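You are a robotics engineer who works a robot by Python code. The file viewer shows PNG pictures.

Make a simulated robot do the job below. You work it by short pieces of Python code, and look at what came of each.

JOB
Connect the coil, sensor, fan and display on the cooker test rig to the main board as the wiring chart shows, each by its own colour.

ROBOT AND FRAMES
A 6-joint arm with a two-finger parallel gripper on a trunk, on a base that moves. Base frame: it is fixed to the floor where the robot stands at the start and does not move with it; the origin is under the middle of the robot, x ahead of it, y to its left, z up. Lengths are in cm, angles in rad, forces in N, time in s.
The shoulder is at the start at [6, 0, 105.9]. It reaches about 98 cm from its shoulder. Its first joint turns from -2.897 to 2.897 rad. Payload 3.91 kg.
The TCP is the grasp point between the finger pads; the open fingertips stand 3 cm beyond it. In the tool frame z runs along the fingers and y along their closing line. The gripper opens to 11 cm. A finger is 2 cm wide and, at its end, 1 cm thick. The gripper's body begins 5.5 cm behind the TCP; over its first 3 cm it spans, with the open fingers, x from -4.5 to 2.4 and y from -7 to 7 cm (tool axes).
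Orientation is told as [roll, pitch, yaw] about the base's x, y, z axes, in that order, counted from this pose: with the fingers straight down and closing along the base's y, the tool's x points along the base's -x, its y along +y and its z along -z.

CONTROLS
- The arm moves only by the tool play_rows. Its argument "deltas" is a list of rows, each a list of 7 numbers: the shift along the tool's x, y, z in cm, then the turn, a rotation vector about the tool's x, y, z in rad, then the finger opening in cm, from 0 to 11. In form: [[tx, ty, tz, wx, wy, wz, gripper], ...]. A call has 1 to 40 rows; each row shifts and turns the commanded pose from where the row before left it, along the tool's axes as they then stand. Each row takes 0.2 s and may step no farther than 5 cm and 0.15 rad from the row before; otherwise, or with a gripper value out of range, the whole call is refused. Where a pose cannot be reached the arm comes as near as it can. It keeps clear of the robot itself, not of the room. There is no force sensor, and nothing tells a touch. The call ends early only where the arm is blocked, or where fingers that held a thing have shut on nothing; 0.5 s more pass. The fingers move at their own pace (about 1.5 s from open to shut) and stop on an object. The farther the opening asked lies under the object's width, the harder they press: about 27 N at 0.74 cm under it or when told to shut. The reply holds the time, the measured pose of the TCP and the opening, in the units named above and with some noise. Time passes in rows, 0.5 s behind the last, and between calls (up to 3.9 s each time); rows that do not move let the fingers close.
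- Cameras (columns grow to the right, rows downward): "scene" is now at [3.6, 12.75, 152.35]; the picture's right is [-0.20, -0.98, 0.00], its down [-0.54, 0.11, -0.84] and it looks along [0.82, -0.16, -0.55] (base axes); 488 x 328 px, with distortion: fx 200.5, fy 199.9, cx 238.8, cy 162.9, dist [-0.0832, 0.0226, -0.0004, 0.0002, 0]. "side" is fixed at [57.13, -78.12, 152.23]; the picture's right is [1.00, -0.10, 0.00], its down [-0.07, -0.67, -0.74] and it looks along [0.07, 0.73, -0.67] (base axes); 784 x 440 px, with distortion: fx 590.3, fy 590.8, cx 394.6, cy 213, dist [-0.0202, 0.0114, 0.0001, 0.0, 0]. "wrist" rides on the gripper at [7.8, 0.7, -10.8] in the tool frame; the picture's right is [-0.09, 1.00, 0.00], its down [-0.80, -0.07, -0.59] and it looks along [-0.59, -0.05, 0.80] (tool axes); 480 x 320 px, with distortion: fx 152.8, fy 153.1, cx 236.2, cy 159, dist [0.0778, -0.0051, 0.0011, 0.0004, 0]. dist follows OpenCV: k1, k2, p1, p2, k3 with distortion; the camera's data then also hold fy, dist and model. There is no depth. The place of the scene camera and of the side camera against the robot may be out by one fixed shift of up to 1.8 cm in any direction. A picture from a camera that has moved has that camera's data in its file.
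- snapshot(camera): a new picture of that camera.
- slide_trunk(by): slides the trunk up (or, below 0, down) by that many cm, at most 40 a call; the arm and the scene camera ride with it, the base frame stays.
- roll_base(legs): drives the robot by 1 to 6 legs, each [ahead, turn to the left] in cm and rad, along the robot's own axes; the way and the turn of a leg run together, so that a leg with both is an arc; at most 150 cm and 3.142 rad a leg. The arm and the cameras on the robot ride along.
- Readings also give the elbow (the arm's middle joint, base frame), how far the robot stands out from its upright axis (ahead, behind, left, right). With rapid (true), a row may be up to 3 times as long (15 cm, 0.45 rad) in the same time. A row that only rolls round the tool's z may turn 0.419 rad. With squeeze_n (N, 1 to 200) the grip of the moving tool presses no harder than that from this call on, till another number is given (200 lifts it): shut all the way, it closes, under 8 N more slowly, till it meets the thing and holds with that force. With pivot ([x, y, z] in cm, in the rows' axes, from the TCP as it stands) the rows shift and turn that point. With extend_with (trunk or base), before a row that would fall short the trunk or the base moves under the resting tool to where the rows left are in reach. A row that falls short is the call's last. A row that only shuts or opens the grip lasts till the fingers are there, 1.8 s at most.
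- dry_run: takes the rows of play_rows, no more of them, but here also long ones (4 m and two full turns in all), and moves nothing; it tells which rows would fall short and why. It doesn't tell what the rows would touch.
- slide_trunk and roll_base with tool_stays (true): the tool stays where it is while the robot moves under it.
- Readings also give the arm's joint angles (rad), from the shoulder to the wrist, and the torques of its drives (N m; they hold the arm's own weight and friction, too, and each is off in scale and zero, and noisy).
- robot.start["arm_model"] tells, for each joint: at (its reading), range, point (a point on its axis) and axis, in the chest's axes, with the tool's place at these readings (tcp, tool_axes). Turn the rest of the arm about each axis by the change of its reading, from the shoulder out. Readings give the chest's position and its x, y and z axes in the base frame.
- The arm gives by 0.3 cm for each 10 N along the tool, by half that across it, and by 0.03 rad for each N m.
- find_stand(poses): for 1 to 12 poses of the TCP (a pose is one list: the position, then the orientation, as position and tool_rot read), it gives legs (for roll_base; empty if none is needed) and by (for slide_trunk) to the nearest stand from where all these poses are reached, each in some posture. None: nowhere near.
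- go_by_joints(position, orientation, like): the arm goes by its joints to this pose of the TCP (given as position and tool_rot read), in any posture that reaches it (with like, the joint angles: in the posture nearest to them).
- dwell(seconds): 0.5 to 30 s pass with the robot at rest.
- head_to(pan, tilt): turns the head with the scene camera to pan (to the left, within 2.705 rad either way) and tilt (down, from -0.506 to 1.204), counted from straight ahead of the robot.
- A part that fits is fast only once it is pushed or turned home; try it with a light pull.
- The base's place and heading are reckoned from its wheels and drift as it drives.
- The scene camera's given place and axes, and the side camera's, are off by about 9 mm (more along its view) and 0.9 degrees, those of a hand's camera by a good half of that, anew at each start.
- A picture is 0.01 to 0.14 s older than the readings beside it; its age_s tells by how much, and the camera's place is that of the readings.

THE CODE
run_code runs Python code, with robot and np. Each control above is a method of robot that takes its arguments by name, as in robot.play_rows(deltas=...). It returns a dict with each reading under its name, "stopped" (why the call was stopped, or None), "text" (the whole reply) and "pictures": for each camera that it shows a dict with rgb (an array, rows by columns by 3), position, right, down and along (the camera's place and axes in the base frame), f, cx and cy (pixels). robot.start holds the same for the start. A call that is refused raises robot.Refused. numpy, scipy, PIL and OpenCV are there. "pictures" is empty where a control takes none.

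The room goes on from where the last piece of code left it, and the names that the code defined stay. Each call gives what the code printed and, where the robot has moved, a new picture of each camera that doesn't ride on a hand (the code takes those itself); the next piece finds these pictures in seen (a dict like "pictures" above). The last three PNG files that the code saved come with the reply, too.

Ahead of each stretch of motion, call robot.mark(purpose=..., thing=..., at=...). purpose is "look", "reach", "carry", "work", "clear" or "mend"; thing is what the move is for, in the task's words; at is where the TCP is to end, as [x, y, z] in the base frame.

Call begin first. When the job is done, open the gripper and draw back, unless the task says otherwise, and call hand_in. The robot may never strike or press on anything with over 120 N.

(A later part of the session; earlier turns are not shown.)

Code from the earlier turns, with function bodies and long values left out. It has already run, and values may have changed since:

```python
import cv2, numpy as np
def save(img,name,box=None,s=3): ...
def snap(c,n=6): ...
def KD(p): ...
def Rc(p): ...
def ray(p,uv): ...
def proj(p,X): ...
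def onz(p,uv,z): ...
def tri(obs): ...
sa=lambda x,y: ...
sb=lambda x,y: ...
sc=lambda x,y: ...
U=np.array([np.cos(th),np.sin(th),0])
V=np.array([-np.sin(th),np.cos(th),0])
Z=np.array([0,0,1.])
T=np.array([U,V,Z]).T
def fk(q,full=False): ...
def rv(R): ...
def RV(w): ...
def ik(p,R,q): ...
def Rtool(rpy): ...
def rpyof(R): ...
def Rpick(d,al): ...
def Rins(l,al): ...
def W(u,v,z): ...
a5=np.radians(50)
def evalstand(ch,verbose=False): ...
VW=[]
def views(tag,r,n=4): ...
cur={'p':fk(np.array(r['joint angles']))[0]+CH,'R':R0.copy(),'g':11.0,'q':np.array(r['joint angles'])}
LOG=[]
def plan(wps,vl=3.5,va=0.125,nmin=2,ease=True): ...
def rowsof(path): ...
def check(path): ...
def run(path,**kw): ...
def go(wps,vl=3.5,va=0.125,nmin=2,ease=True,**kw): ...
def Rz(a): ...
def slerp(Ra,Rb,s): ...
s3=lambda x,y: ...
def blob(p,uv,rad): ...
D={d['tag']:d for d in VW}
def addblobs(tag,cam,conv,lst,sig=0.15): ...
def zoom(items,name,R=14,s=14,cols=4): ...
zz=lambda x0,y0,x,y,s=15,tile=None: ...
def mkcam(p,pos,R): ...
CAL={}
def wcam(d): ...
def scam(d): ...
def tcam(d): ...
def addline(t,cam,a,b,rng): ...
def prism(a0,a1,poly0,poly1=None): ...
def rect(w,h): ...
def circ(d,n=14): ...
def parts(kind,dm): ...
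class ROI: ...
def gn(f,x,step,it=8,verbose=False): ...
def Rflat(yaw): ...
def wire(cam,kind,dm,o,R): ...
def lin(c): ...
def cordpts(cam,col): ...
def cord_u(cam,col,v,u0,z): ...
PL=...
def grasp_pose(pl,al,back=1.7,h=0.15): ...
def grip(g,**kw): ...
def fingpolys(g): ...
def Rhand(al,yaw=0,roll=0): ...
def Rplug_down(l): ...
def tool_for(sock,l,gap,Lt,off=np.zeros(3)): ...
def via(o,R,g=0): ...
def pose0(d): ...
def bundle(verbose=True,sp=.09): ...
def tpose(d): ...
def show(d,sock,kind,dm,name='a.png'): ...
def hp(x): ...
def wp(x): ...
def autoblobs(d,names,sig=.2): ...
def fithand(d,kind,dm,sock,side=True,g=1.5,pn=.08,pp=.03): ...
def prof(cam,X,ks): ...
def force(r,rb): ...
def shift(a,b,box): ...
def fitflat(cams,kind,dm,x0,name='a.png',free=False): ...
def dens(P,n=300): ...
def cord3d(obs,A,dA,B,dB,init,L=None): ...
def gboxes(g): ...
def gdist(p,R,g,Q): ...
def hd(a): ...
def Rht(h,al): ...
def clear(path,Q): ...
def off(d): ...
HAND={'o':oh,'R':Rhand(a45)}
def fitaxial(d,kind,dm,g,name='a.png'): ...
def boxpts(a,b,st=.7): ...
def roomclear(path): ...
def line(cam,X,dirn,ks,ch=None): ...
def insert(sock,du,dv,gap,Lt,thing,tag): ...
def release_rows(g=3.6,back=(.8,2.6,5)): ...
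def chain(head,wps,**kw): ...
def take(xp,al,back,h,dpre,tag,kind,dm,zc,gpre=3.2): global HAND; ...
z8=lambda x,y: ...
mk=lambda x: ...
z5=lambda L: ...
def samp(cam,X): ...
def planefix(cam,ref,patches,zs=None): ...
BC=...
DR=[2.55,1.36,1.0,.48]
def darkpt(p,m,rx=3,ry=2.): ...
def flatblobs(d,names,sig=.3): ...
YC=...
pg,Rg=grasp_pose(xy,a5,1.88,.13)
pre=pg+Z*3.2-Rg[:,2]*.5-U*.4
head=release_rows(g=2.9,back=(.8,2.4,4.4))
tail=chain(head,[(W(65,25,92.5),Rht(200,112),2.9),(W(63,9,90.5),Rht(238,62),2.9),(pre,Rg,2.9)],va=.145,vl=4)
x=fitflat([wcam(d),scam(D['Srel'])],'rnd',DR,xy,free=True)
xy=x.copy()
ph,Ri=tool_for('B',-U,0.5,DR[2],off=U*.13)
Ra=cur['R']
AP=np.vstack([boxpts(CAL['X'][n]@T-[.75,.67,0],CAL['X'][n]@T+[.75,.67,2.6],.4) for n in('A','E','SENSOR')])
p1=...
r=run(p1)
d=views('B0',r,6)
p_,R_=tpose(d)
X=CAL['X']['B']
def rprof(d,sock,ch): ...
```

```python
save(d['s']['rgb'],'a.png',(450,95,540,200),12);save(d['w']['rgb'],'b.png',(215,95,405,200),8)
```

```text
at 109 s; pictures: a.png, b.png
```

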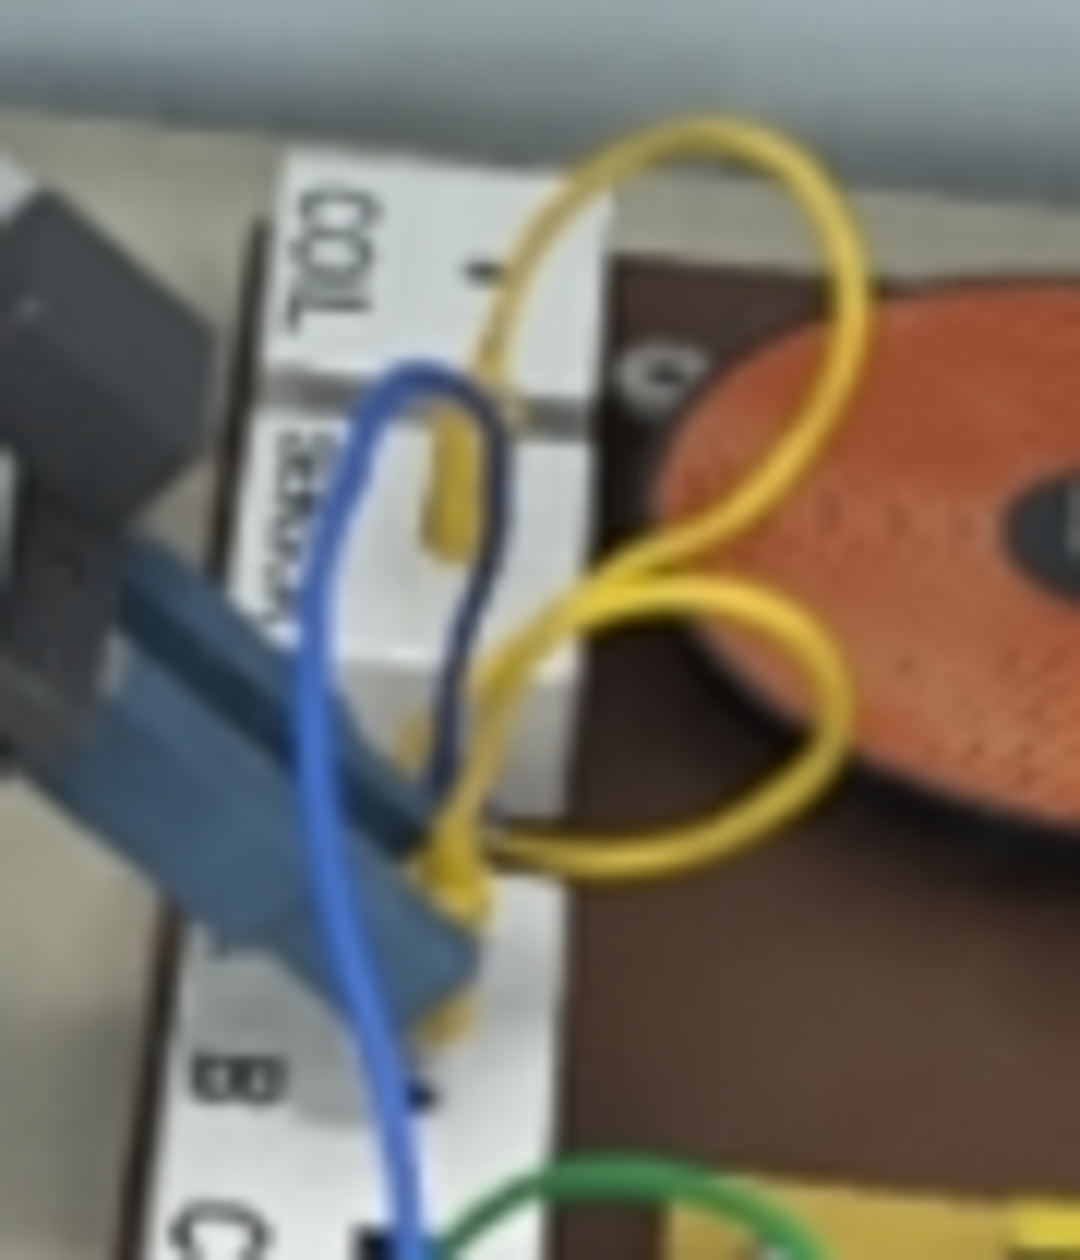

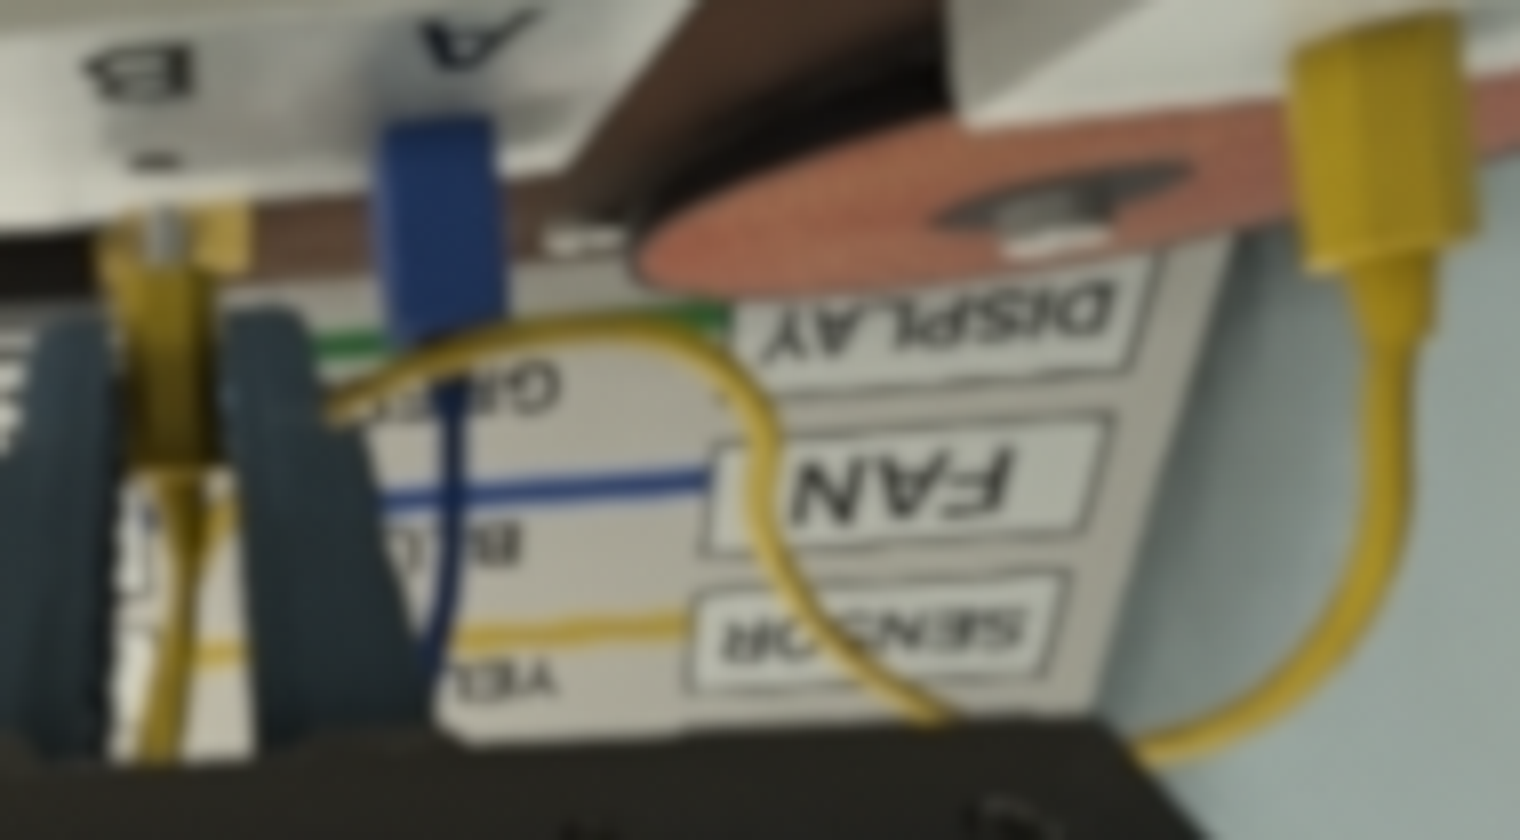

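```python
d,ok=insert('B',-.04,0,.52,1.03,'yellow plug into socket B','B')
if not ok: show(d,'B','rnd',DR)
flatblobs(d,['D','F']);p_,R_=tpose(d);print('front',(p_+R_@HAND['o']-CAL['X']['B'])@T,'slip',shift(D['B0']['w'],d['w'],(232,138,243,160)))
save(d['s']['rgb'],'c.png',(450,95,540,200),10);save(d['w']['rgb'],'b.png',(0,0,480,320),3)
```

```text
rows 6 chk (0.55, 0.31, 0.02) t 110.4 stopped None open 1.3 cmd uvz [75.738 20.857 88.199] 
  read-cmd [0.032 0.044 0.331] fk-cmd [ 0.051 -0.018  0.296] rot [-0.001 -0.004  0.002] fkrot [-0.001 -0.007  0.003] 
  chest [15.19, 0.02, 80.02] [-22.4, 38.6] tq [-0.3, -10.31, 0.16, -6.49, -0.06, -0.12, -0.14]
ENTER lag 0.19 force [ 0.774  0.781 -5.785]
rows 5 chk (0.54, 0.3, 0.02) t 111.6 stopped None open 1.3 cmd uvz [75.738 20.857 87.119] 
  read-cmd [-0.01  -0.029  0.731] fk-cmd [0.071 0.073 0.531] rot [-0.001 -0.014  0.004] fkrot [-0.002 -0.012  0.005] 
  chest [15.05, 0.07, 80.0] [-22.4, 38.6] tq [-0.24, -6.35, 0.71, -2.44, 0.27, 0.15, -0.08]
PRESS force [ -1.01    0.146 -12.614] travel [-0.03   0.045 -1.727]
rows 4 chk (0.54, 0.3, 0.04) t 112.5 stopped None open 1.3 cmd uvz [75.738 20.857 87.949] 
  read-cmd [ 0.041 -0.026 -0.049] fk-cmd [ 0.067  0.006 -0.074] rot [-0.003  0.005  0.002] fkrot [-0.001  0.002  0.001] 
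  chest [15.11, 0.04, 80.0] [-22.4, 38.6] tq [0.32, -14.48, 0.5, -10.15, -0.58, -0.2, -0.09]
PULL force [ 1.667 -0.18   1.262] rise [-0.004 -0.067  0.226]
D [168.239 133.387] [0.3  0.95]
F [ 99.21  137.891] [-0.   0.9]
view offset [ 0.008 -0.017 -0.084] row [78.026  0.003 84.6   43.071 35.102]
front [ 0.123 -0.017 -0.009] slip (array([-0.155,  0.347]), 0.958)
at 112 s; pictures: scene, side, a.png, c.png, b.png
```

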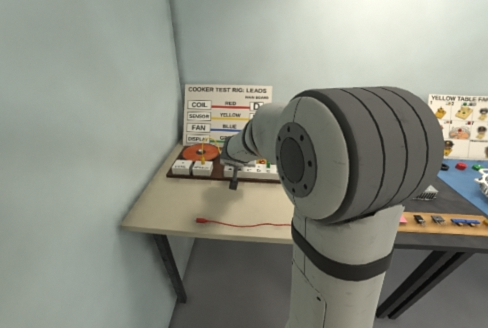

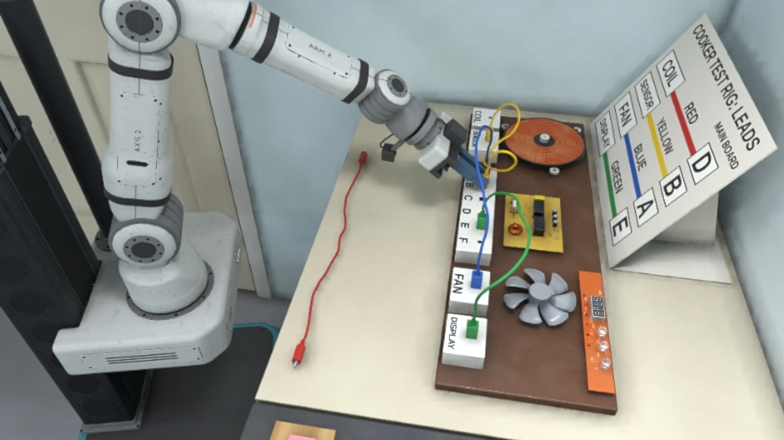

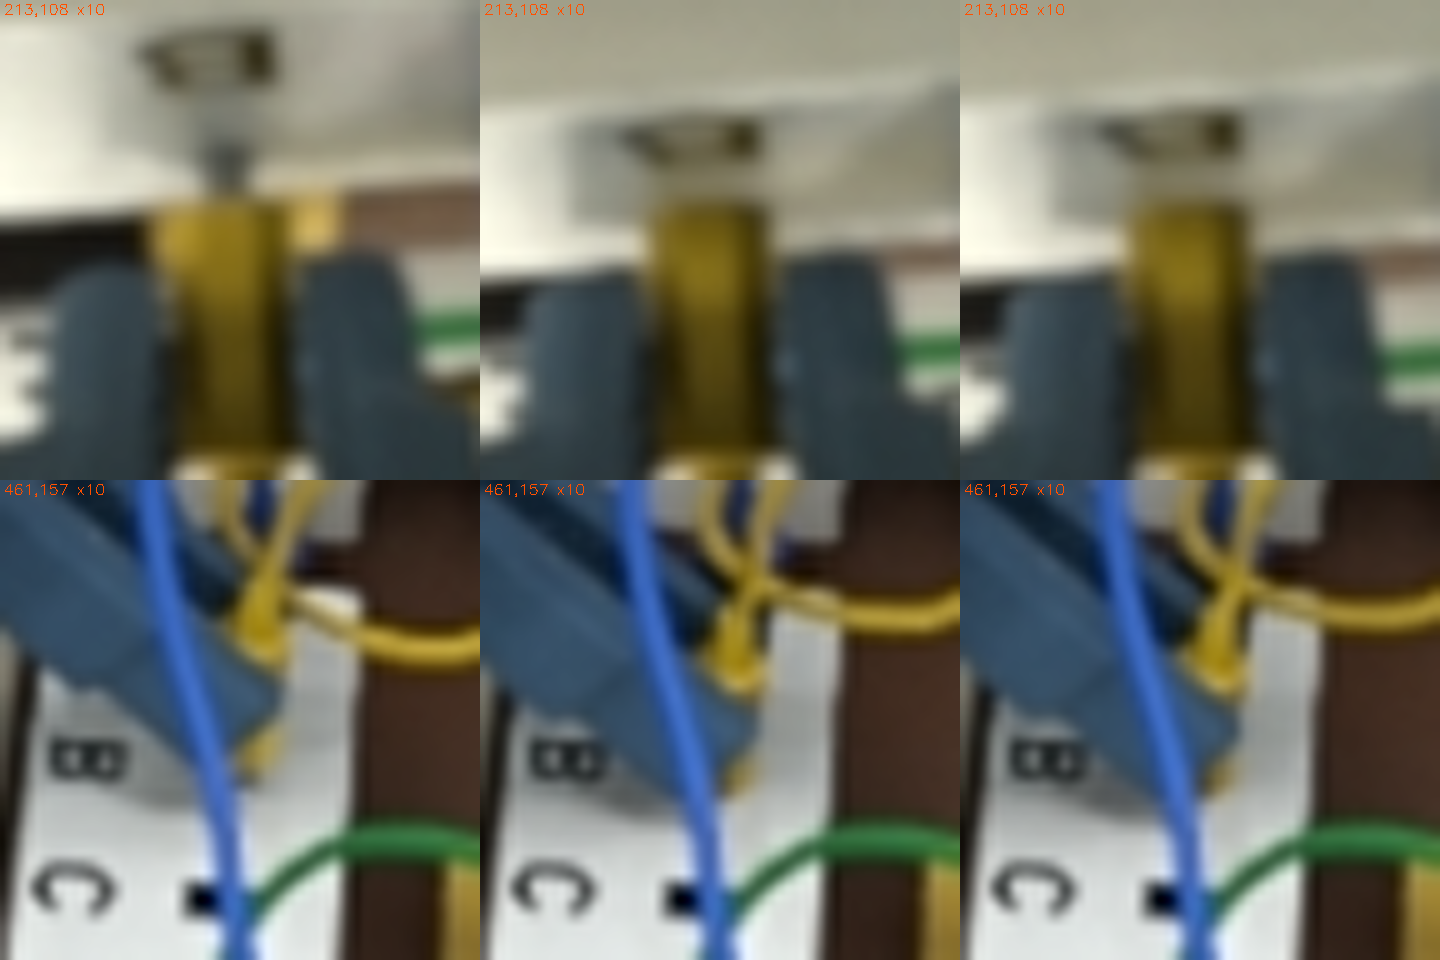

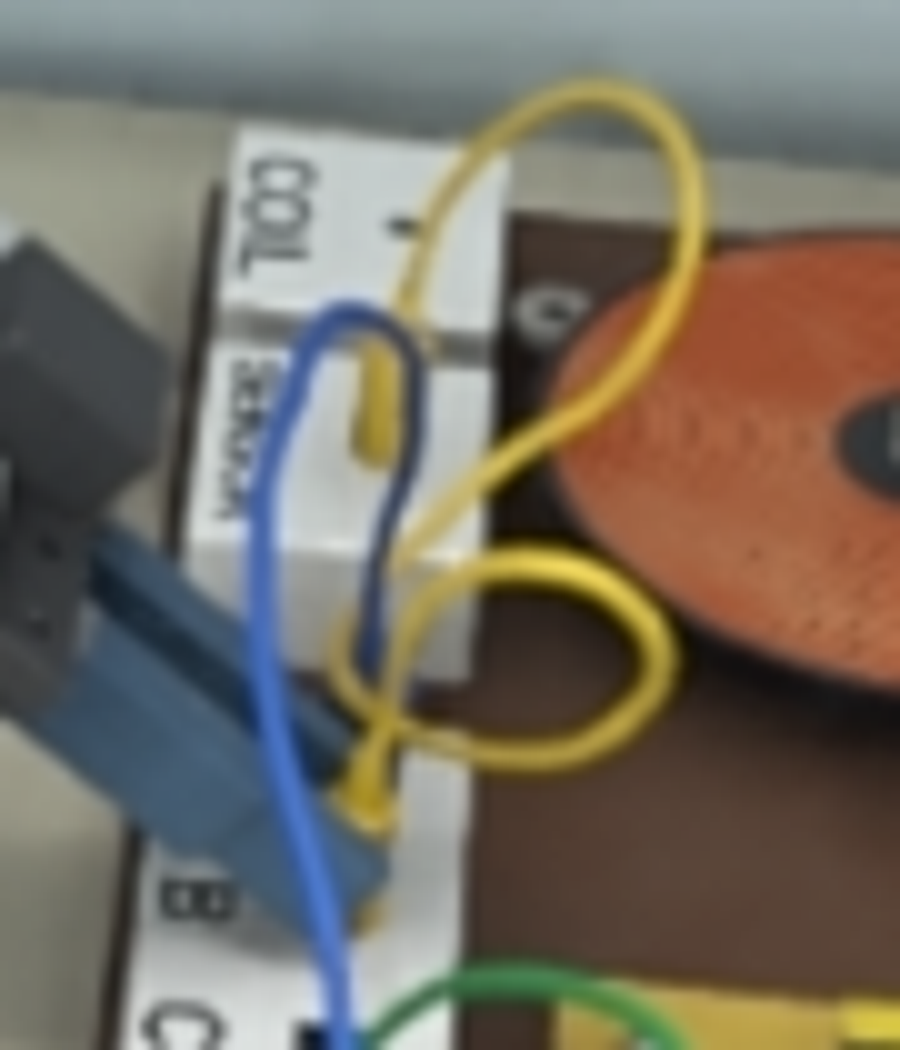

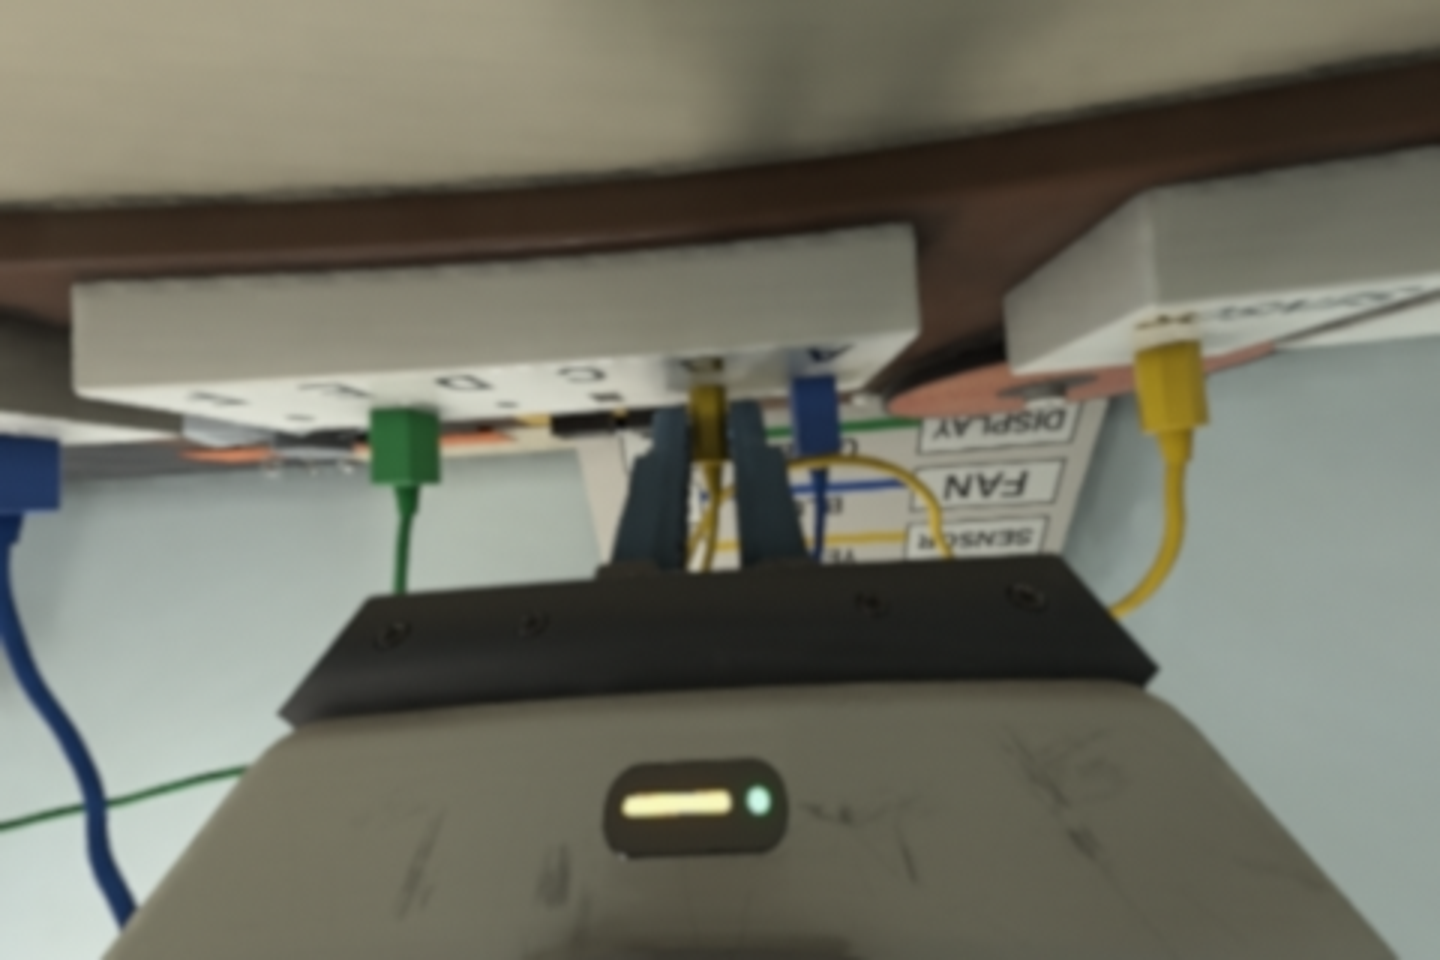

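```python
r=run([(cur['p']+Z*.14,cur['R'],0)]);d2=views('Bpull2',r);F=force(r,D['B0']['r']);sh=shift(d['w'],d2['w'],(60,110,215,145));print('force',F,'rig shift in hand picture',sh)
assert F[2]>2.5 and abs(sh[0][1])<.7
xr=fitflat([wcam(D['yL0']),wcam(D['w3']),scam(d)],'rnd',DR,PL['rL'],name=None)
a42=np.radians(42);pg,Rg=grasp_pose(xr,a42,1.75,.13);pre=pg+Z*2.5-Rg[:,2]*1.8
p0=cur['p']-Z*.25;R=cur['R']
head=[(p0,R,2.0),(p0,R,2.4),(p0,R,2.4)]+[(p0-R[:,2]*b-U*k,R,2.4) for b,k in((.7,.1),(2.1,.4),(4,.8))]
tail=chain(head,[(W(64,23,92),slerp(R,Rg,.3),2.8),(W(56,25.5,90),slerp(R,Rg,.85),3.2),(pre,Rg,3.2)],va=.145,vl=4)
print(len(tail),check(head+tail),roomclear(head+tail),clear(head+tail,BC))
robot.mark(purpose='clear',thing='yellow plug in socket B',at=list(head[-1][0]))
r=run(head);views('Brel',r)
robot.mark(purpose='reach',thing='red lead, left plug',at=list(pg))
r=run(tail);d=views('rL0',r);D.update({d['tag']:d for d in VW})
x=fitflat([wcam(d),scam(D['Bpull2']),wcam(D['yL0'])],'rnd',DR,xr,free=True)
save(d['w']['rgb'],'b.png',(0,0,480,220),3);save(D['Brel']['w']['rgb'],'c.png',(80,70,380,190),5)
```

```text
rows 1 chk (0.55, 0.31, 0.01) t 112.8 stopped None open 1.3 cmd uvz [75.738 20.857 88.089] 
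  read-cmd [ 0.2    0.038 -0.219] fk-cmd [ 0.063  0.05  -0.192] rot [-0.003  0.007  0.002] fkrot [-0.001  0.005  0.002] 
  chest [15.12, 0.04, 80.01] [-22.4, 38.6] tq [0.12, -16.2, 0.24, -10.85, -0.72, -0.41, -0.04]
force [0.189 0.232 3.816] rig shift in hand picture (array([-0.016, -0.038]), 0.999)
flat fit [53.795 31.901  0.021] 1.19 [0.008 0.004 0.004]
17 (0.31, 0.3, 0.2) {'table': np.float64(6.2), 'wall': np.float64(24.9), 'rig': np.float64(6.4), 'fing': [0.6, 0.6, 0.6, 1.0, 1.9, 3.2, 3.5, 4.7, 6.2, 7.5, 8.6, 9.6, 10.4, 11.2, 11.9, 12.6, 13.2, 13.9, 14.7, 15.5, 16.0, 16.4, 16.7]} [ 1.5  1.3  1.3  1.3  1.8  3.3  4.   5.4  7.1  8.8 10.3 11.6 12.5 13.  13.2 13.1 13.  12.5 12.7 13.4 14.6 15.7 16. ]
rows 6 chk (0.49, 0.3, 0.05) t 114.8 stopped None open 2.4 cmd uvz [71.874 20.848 90.411] 
  read-cmd [ 0.108 -0.122  0.019] fk-cmd [ 0.034 -0.043 -0.106] rot [-0.001 -0.001  0.004] fkrot [-0.003 -0.002  0.002] 
  chest [15.12, 0.04, 80.02] [-22.4, 38.6] tq [1.13, -11.17, 0.51, -9.42, -0.39, -0.23, -0.14]
rows 17 chk (0.31, 0.38, 0.2) t 118.6 stopped None open 3.27 cmd uvz [53.894 27.254 86.435] 
  read-cmd [ 0.07   0.103 -0.025] fk-cmd [-0.002  0.094  0.054] rot [-0.001 -0.003 -0.007] fkrot [-0.    -0.003 -0.006] 
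  chest [15.09, 0.04, 80.02] [-22.4, 38.6] tq [-0.52, -9.56, 0.58, -7.75, 0.51, 0.41, -0.07]
flat fit [53.763 31.899  0.036 -0.055  0.008  0.033] 1.12 [0.011 0.006 0.005 0.014 0.021 0.007]
at 119 s; pictures: scene, side, a.png, b.png, c.png
```

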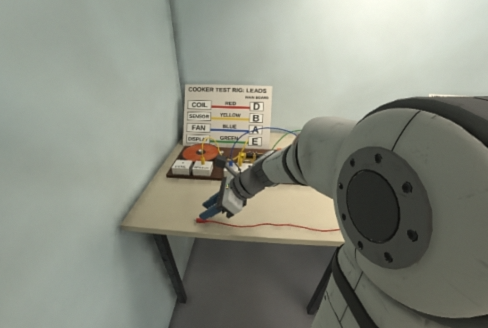

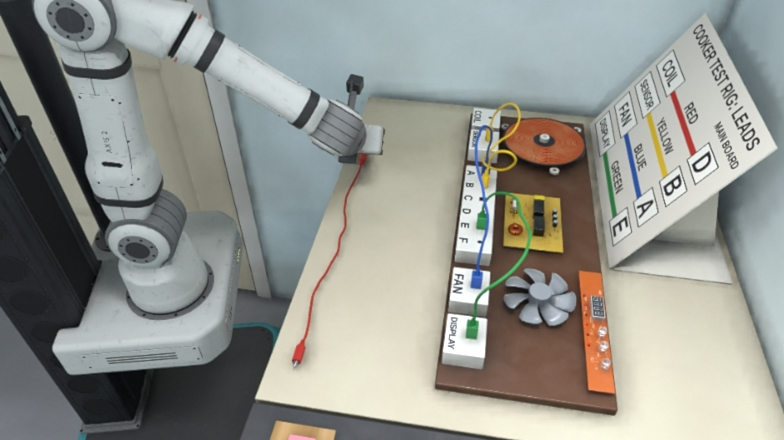

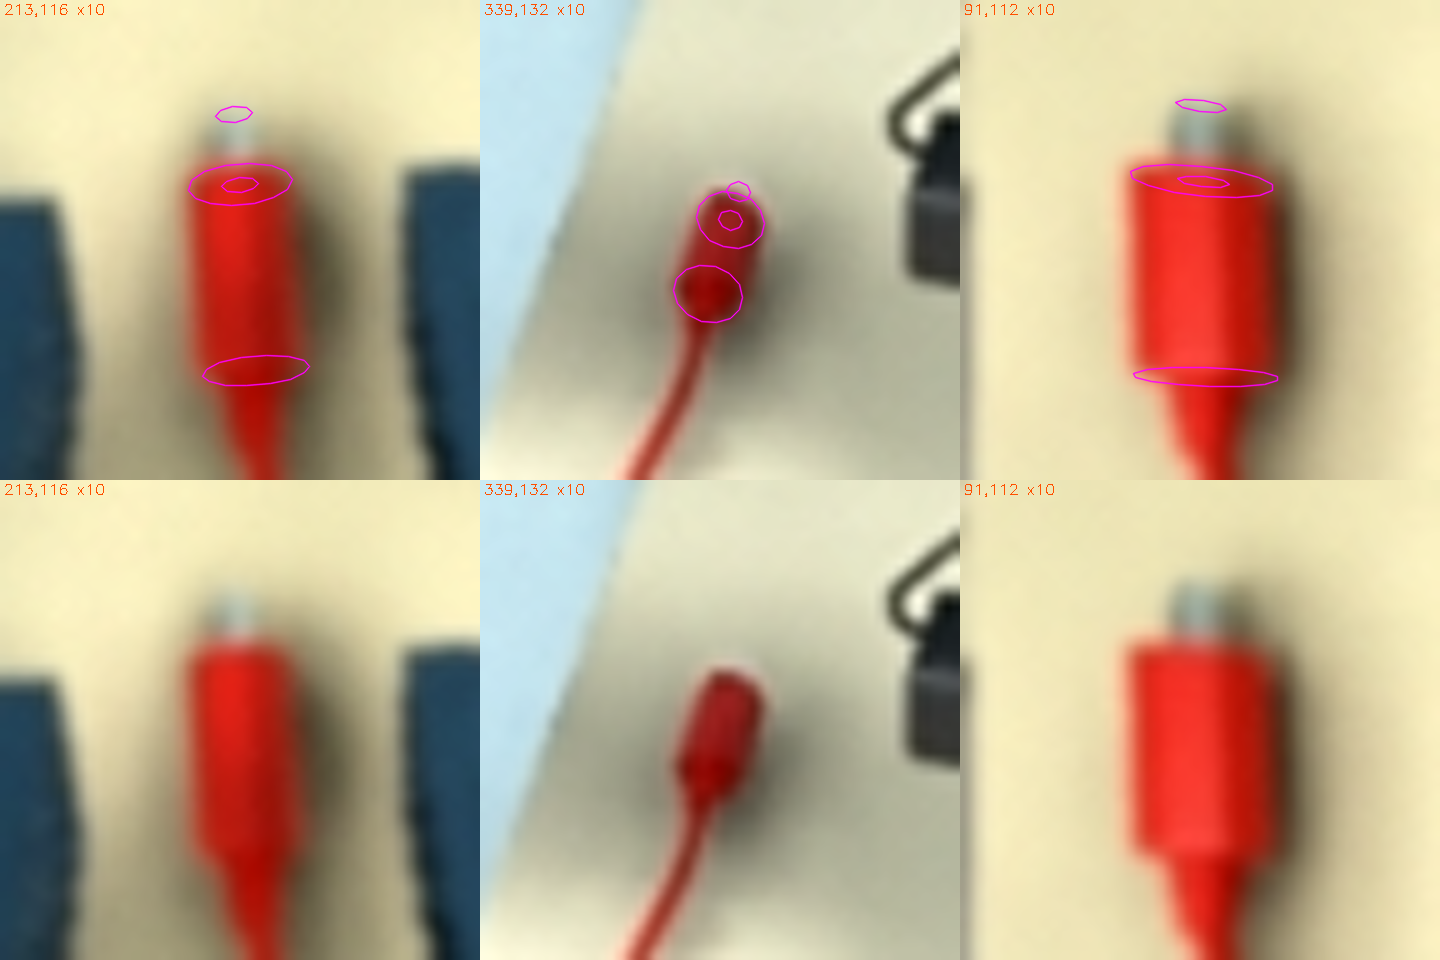

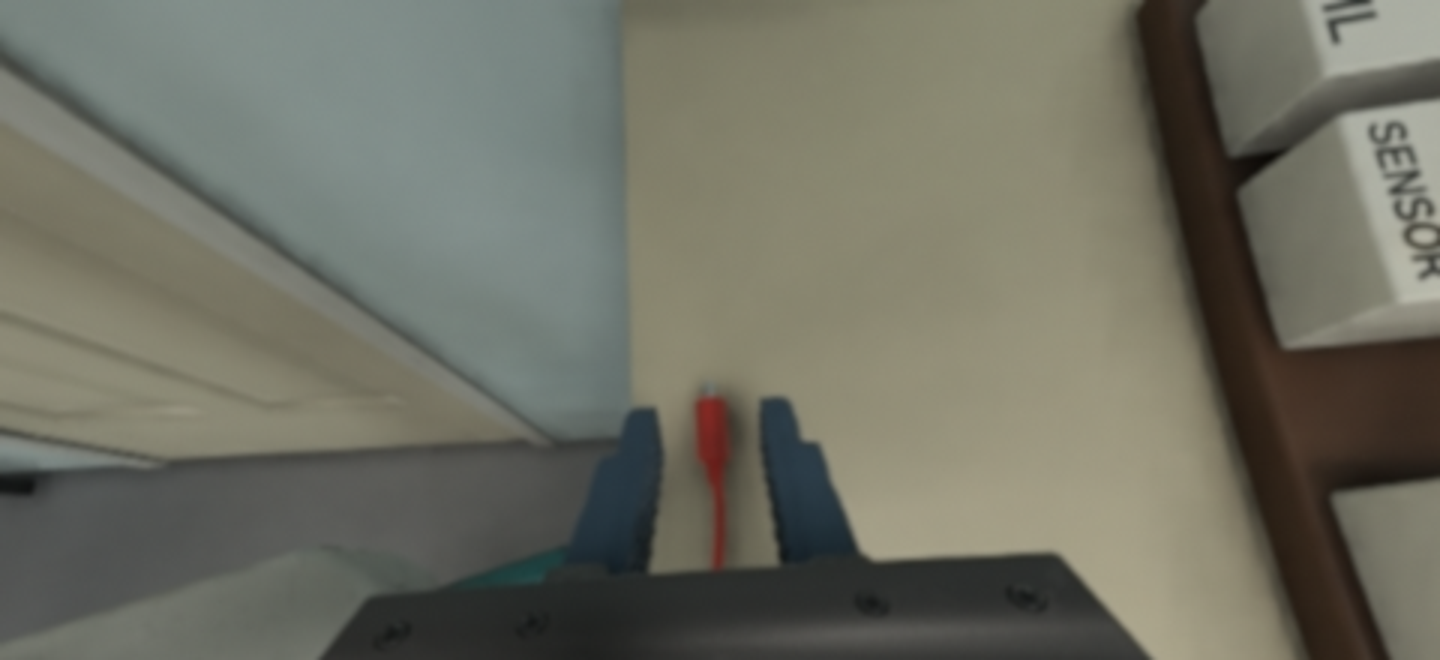

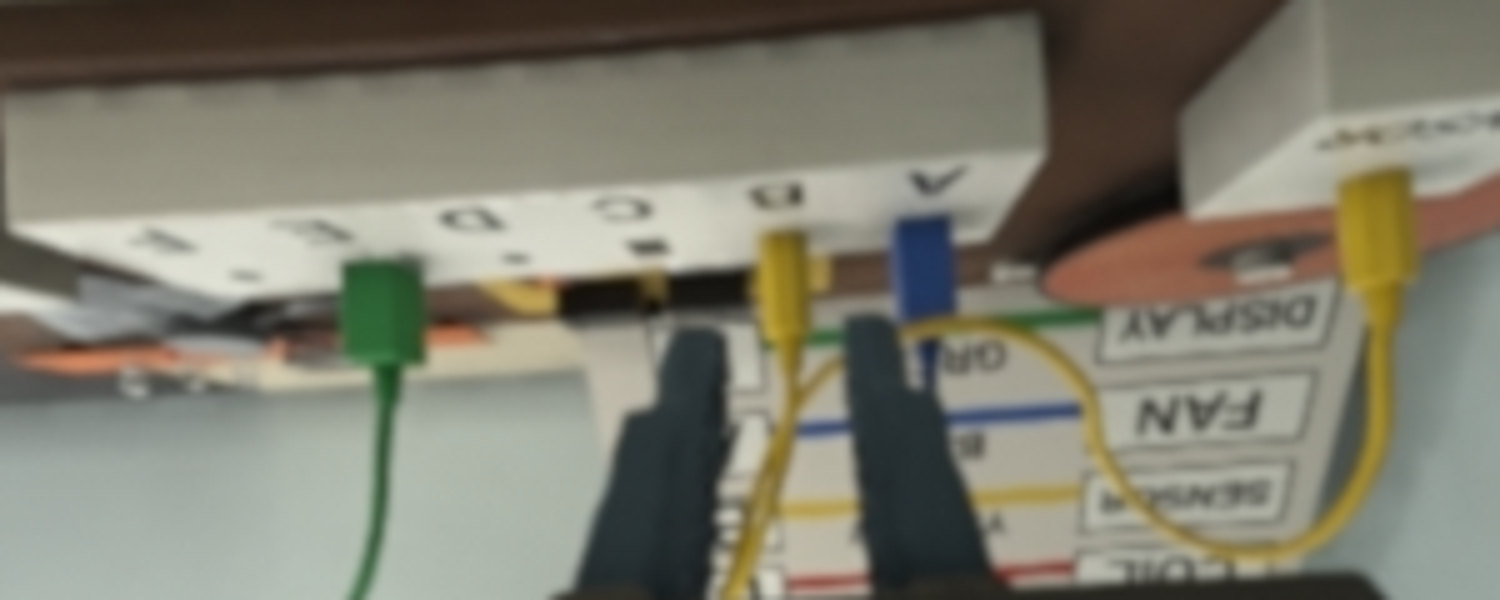

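```python
xr=x.copy();d=take(xr,a42,1.75,.12,d,'rL1','rnd',DR,80.5,gpre=2.7)
assert 1.15<LOG[-1]['opening']<1.45
import shutil;shutil.copy('a.png','c.png')
ph,Ri=tool_for('COIL',-U,0.5,DR[2],off=U*.09);Ra=cur['R']
p1=plan([via(W(55,34.5,84.5),slerp(Ra,Ri,.08)),via(W(61,40.5,88.5),slerp(Ra,Ri,.58)),via(W(70,42.8,88.3),slerp(Ra,Ri,.9)),via(W(76.8,43.07,87.2),slerp(Ra,Ri,.995)),(ph,Ri,0)],va=.145,vl=3)
rc=roomclear(p1);print(len(p1),check(p1),rc,clear(p1,AP).min());assert rc['wall']>4 and rc['table']>3
robot.mark(purpose='carry',thing='red lead to COIL socket',at=list(ph))
r=run(p1);d=views('C0h',r,6);D[d['tag']]=d
flatblobs(d,['COIL'])
p_,R_=tpose(d);X=CAL['X']['COIL'];print('model front',(p_+R_@HAND['o']-X)@T)
show(d,'COIL','rnd',DR);save(d['w']['rgb'],'b.png',(0,0,480,320),3)
rprof(d,'COIL',[1,-1,0])
```

```text
rows 5 chk (0.27, 0.97, 0.04) t 120.5 stopped None open 1.27 cmd uvz [53.888 28.536 82.699] 
  read-cmd [-0.03   0.233  0.021] fk-cmd [-0.022  0.155  0.037] rot [-0.001 -0.002 -0.006] fkrot [-0.001 -0.003 -0.006] 
  chest [15.09, 0.04, 80.02] [-22.4, 38.6] tq [0.62, -9.41, 0.97, -7.4, 0.41, 0.35, -0.15]
oh [ 0.503 -0.01   3.885] corner z 0.12648979035321872
axial [-0.02  -0.055 -0.03 ] 2.3362114016045696
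18 (0.3, 0.74, 0.13) {'table': np.float64(4.5), 'wall': np.float64(6.2), 'rig': np.float64(8.1), 'fing': [17.9, 17.5, 16.7, 16.3, 16.0, 15.4, 14.8, 14.2, 13.4, 12.4, 11.2, 10.0, 8.5, 7.0, 5.1, 3.5, 2.7, 1.9]} 6.0
rows 18 chk (0.3, 0.74, 0.13) t 124.7 stopped None open 1.27 cmd uvz [75.811 43.065 89.304] 
  read-cmd [ 0.198  0.161 -0.104] fk-cmd [ 0.072  0.043 -0.022] rot [-0.     0.002  0.   ] fkrot [0.001 0.    0.002] 
  chest [15.1, 0.04, 80.02] [-22.4, 38.6] tq [0.32, -20.31, 0.69, -9.07, -0.57, -0.21, -0.09]
COIL [234.203 119.695] [1.6  0.45]
view offset [-0.021 -0.128 -0.043] row [78.03   0.003 84.599 43.093 35.117]
model front [ 0.129 -0.087  1.414]
k | side u: hole0, z0, z.7, z1.5, z3.9, z4.7 | wrist v: hole, pin.7, pin1.0, body1.7 | wrist z+.5
[[ -1.  211.7 129.7 118.9 -12.1  63.8  29.5 153.1 147.3  70.   12.8 112.3  -2.4]
 [ -0.9 212.1 130.  117.7 -16.5  71.9  47.9 151.5 147.7  68.1  22.6 113.7  -2.4]
 [ -0.8 212.6 130.9 117.4 -18.6  73.6  65.3 149.9 148.6  67.1  32.5 111.4  -2. ]
 [ -0.7 212.8 132.3 118.5 -19.   69.8  79.  148.2 148.3  66.8  40.5  99.2  -1.3]
 [ -0.6 210.  131.6 121.7 -18.1  63.5  86.6 146.7 146.4  66.8  46.1  76.1  -0.9]
 [ -0.5 200.2 125.5 125.1 -16.3  57.8  88.3 141.4 144.7  72.3  50.   59.1  -0.8]
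 [ -0.4 181.  113.4 125.4 -13.4  54.6  85.4 127.2 141.3  86.   52.2  74.5  -0.6]
 [ -0.3 151.6  95.9 120.1  -9.3  55.2  80.4 102.8 132.2 100.6  54.2 108.7  -0.7]
 [ -0.2 120.6  77.7 107.9  -3.7  58.8  75.2  77.5 118.9 106.7  54.8 132.6  -0.9]
 [ -0.1  99.6  64.4  93.3   3.   64.3  70.3  63.5 106.7 102.2  52.7 135.1  -1.2]
 [ -0.   92.3  60.1  86.1  10.5  69.9  64.8  59.1 100.8  94.1  48.7 122.4  -1.3]
 [  0.1  99.   67.3  89.7  18.2  73.8  57.2  61.  108.3  89.3  44.2 108.2  -1.4]
 [  0.2 118.5  84.8 101.7  25.5  74.7  46.   70.7 124.5  83.2  40.8 100.8  -1.3]
 [  0.3 148.  109.5 118.   31.5  71.9  32.6  86.7 135.3  73.4  37.8  98.4   0.2]
 [  0.4 178.7 134.7 134.   35.4  64.9  18.9 102.7 138.6  66.2  32.8  97.6   3.1]
 [  0.5 199.6 151.8 146.   36.4  53.8   6.7 112.3 139.1  64.4  24.7  94.1   7.6]
 [  0.6 209.3 161.5 152.3  34.7  39.9  -2.5 115.6 138.3  64.2  15.3  84.4  16.1]
 [  0.7 212.9 170.  154.2  31.1  25.1  -8.6 116.9 136.8  64.2   7.4  62.3  27.9]
 [  0.8 213.6 178.5 157.   27.   11.7 -11.9 118.1 135.   63.4   2.   39.   39.6]
 [  0.9 213.3 184.7 163.4  23.2   1.4 -13.5 119.1 131.9  59.8  -0.4  28.1  47.4]
 [  1.  213.  187.6 171.9  20.2  -5.6 -13.9 120.8 128.9  55.4  -1.1  26.1  50.6]
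 [  1.1 213.1 188.3 179.7  17.5  -9.5 -13.8 122.7 127.4  50.3  -0.9  24.9  50.7]]
at 125 s; pictures: scene, side, c.png, a.png, b.png
```

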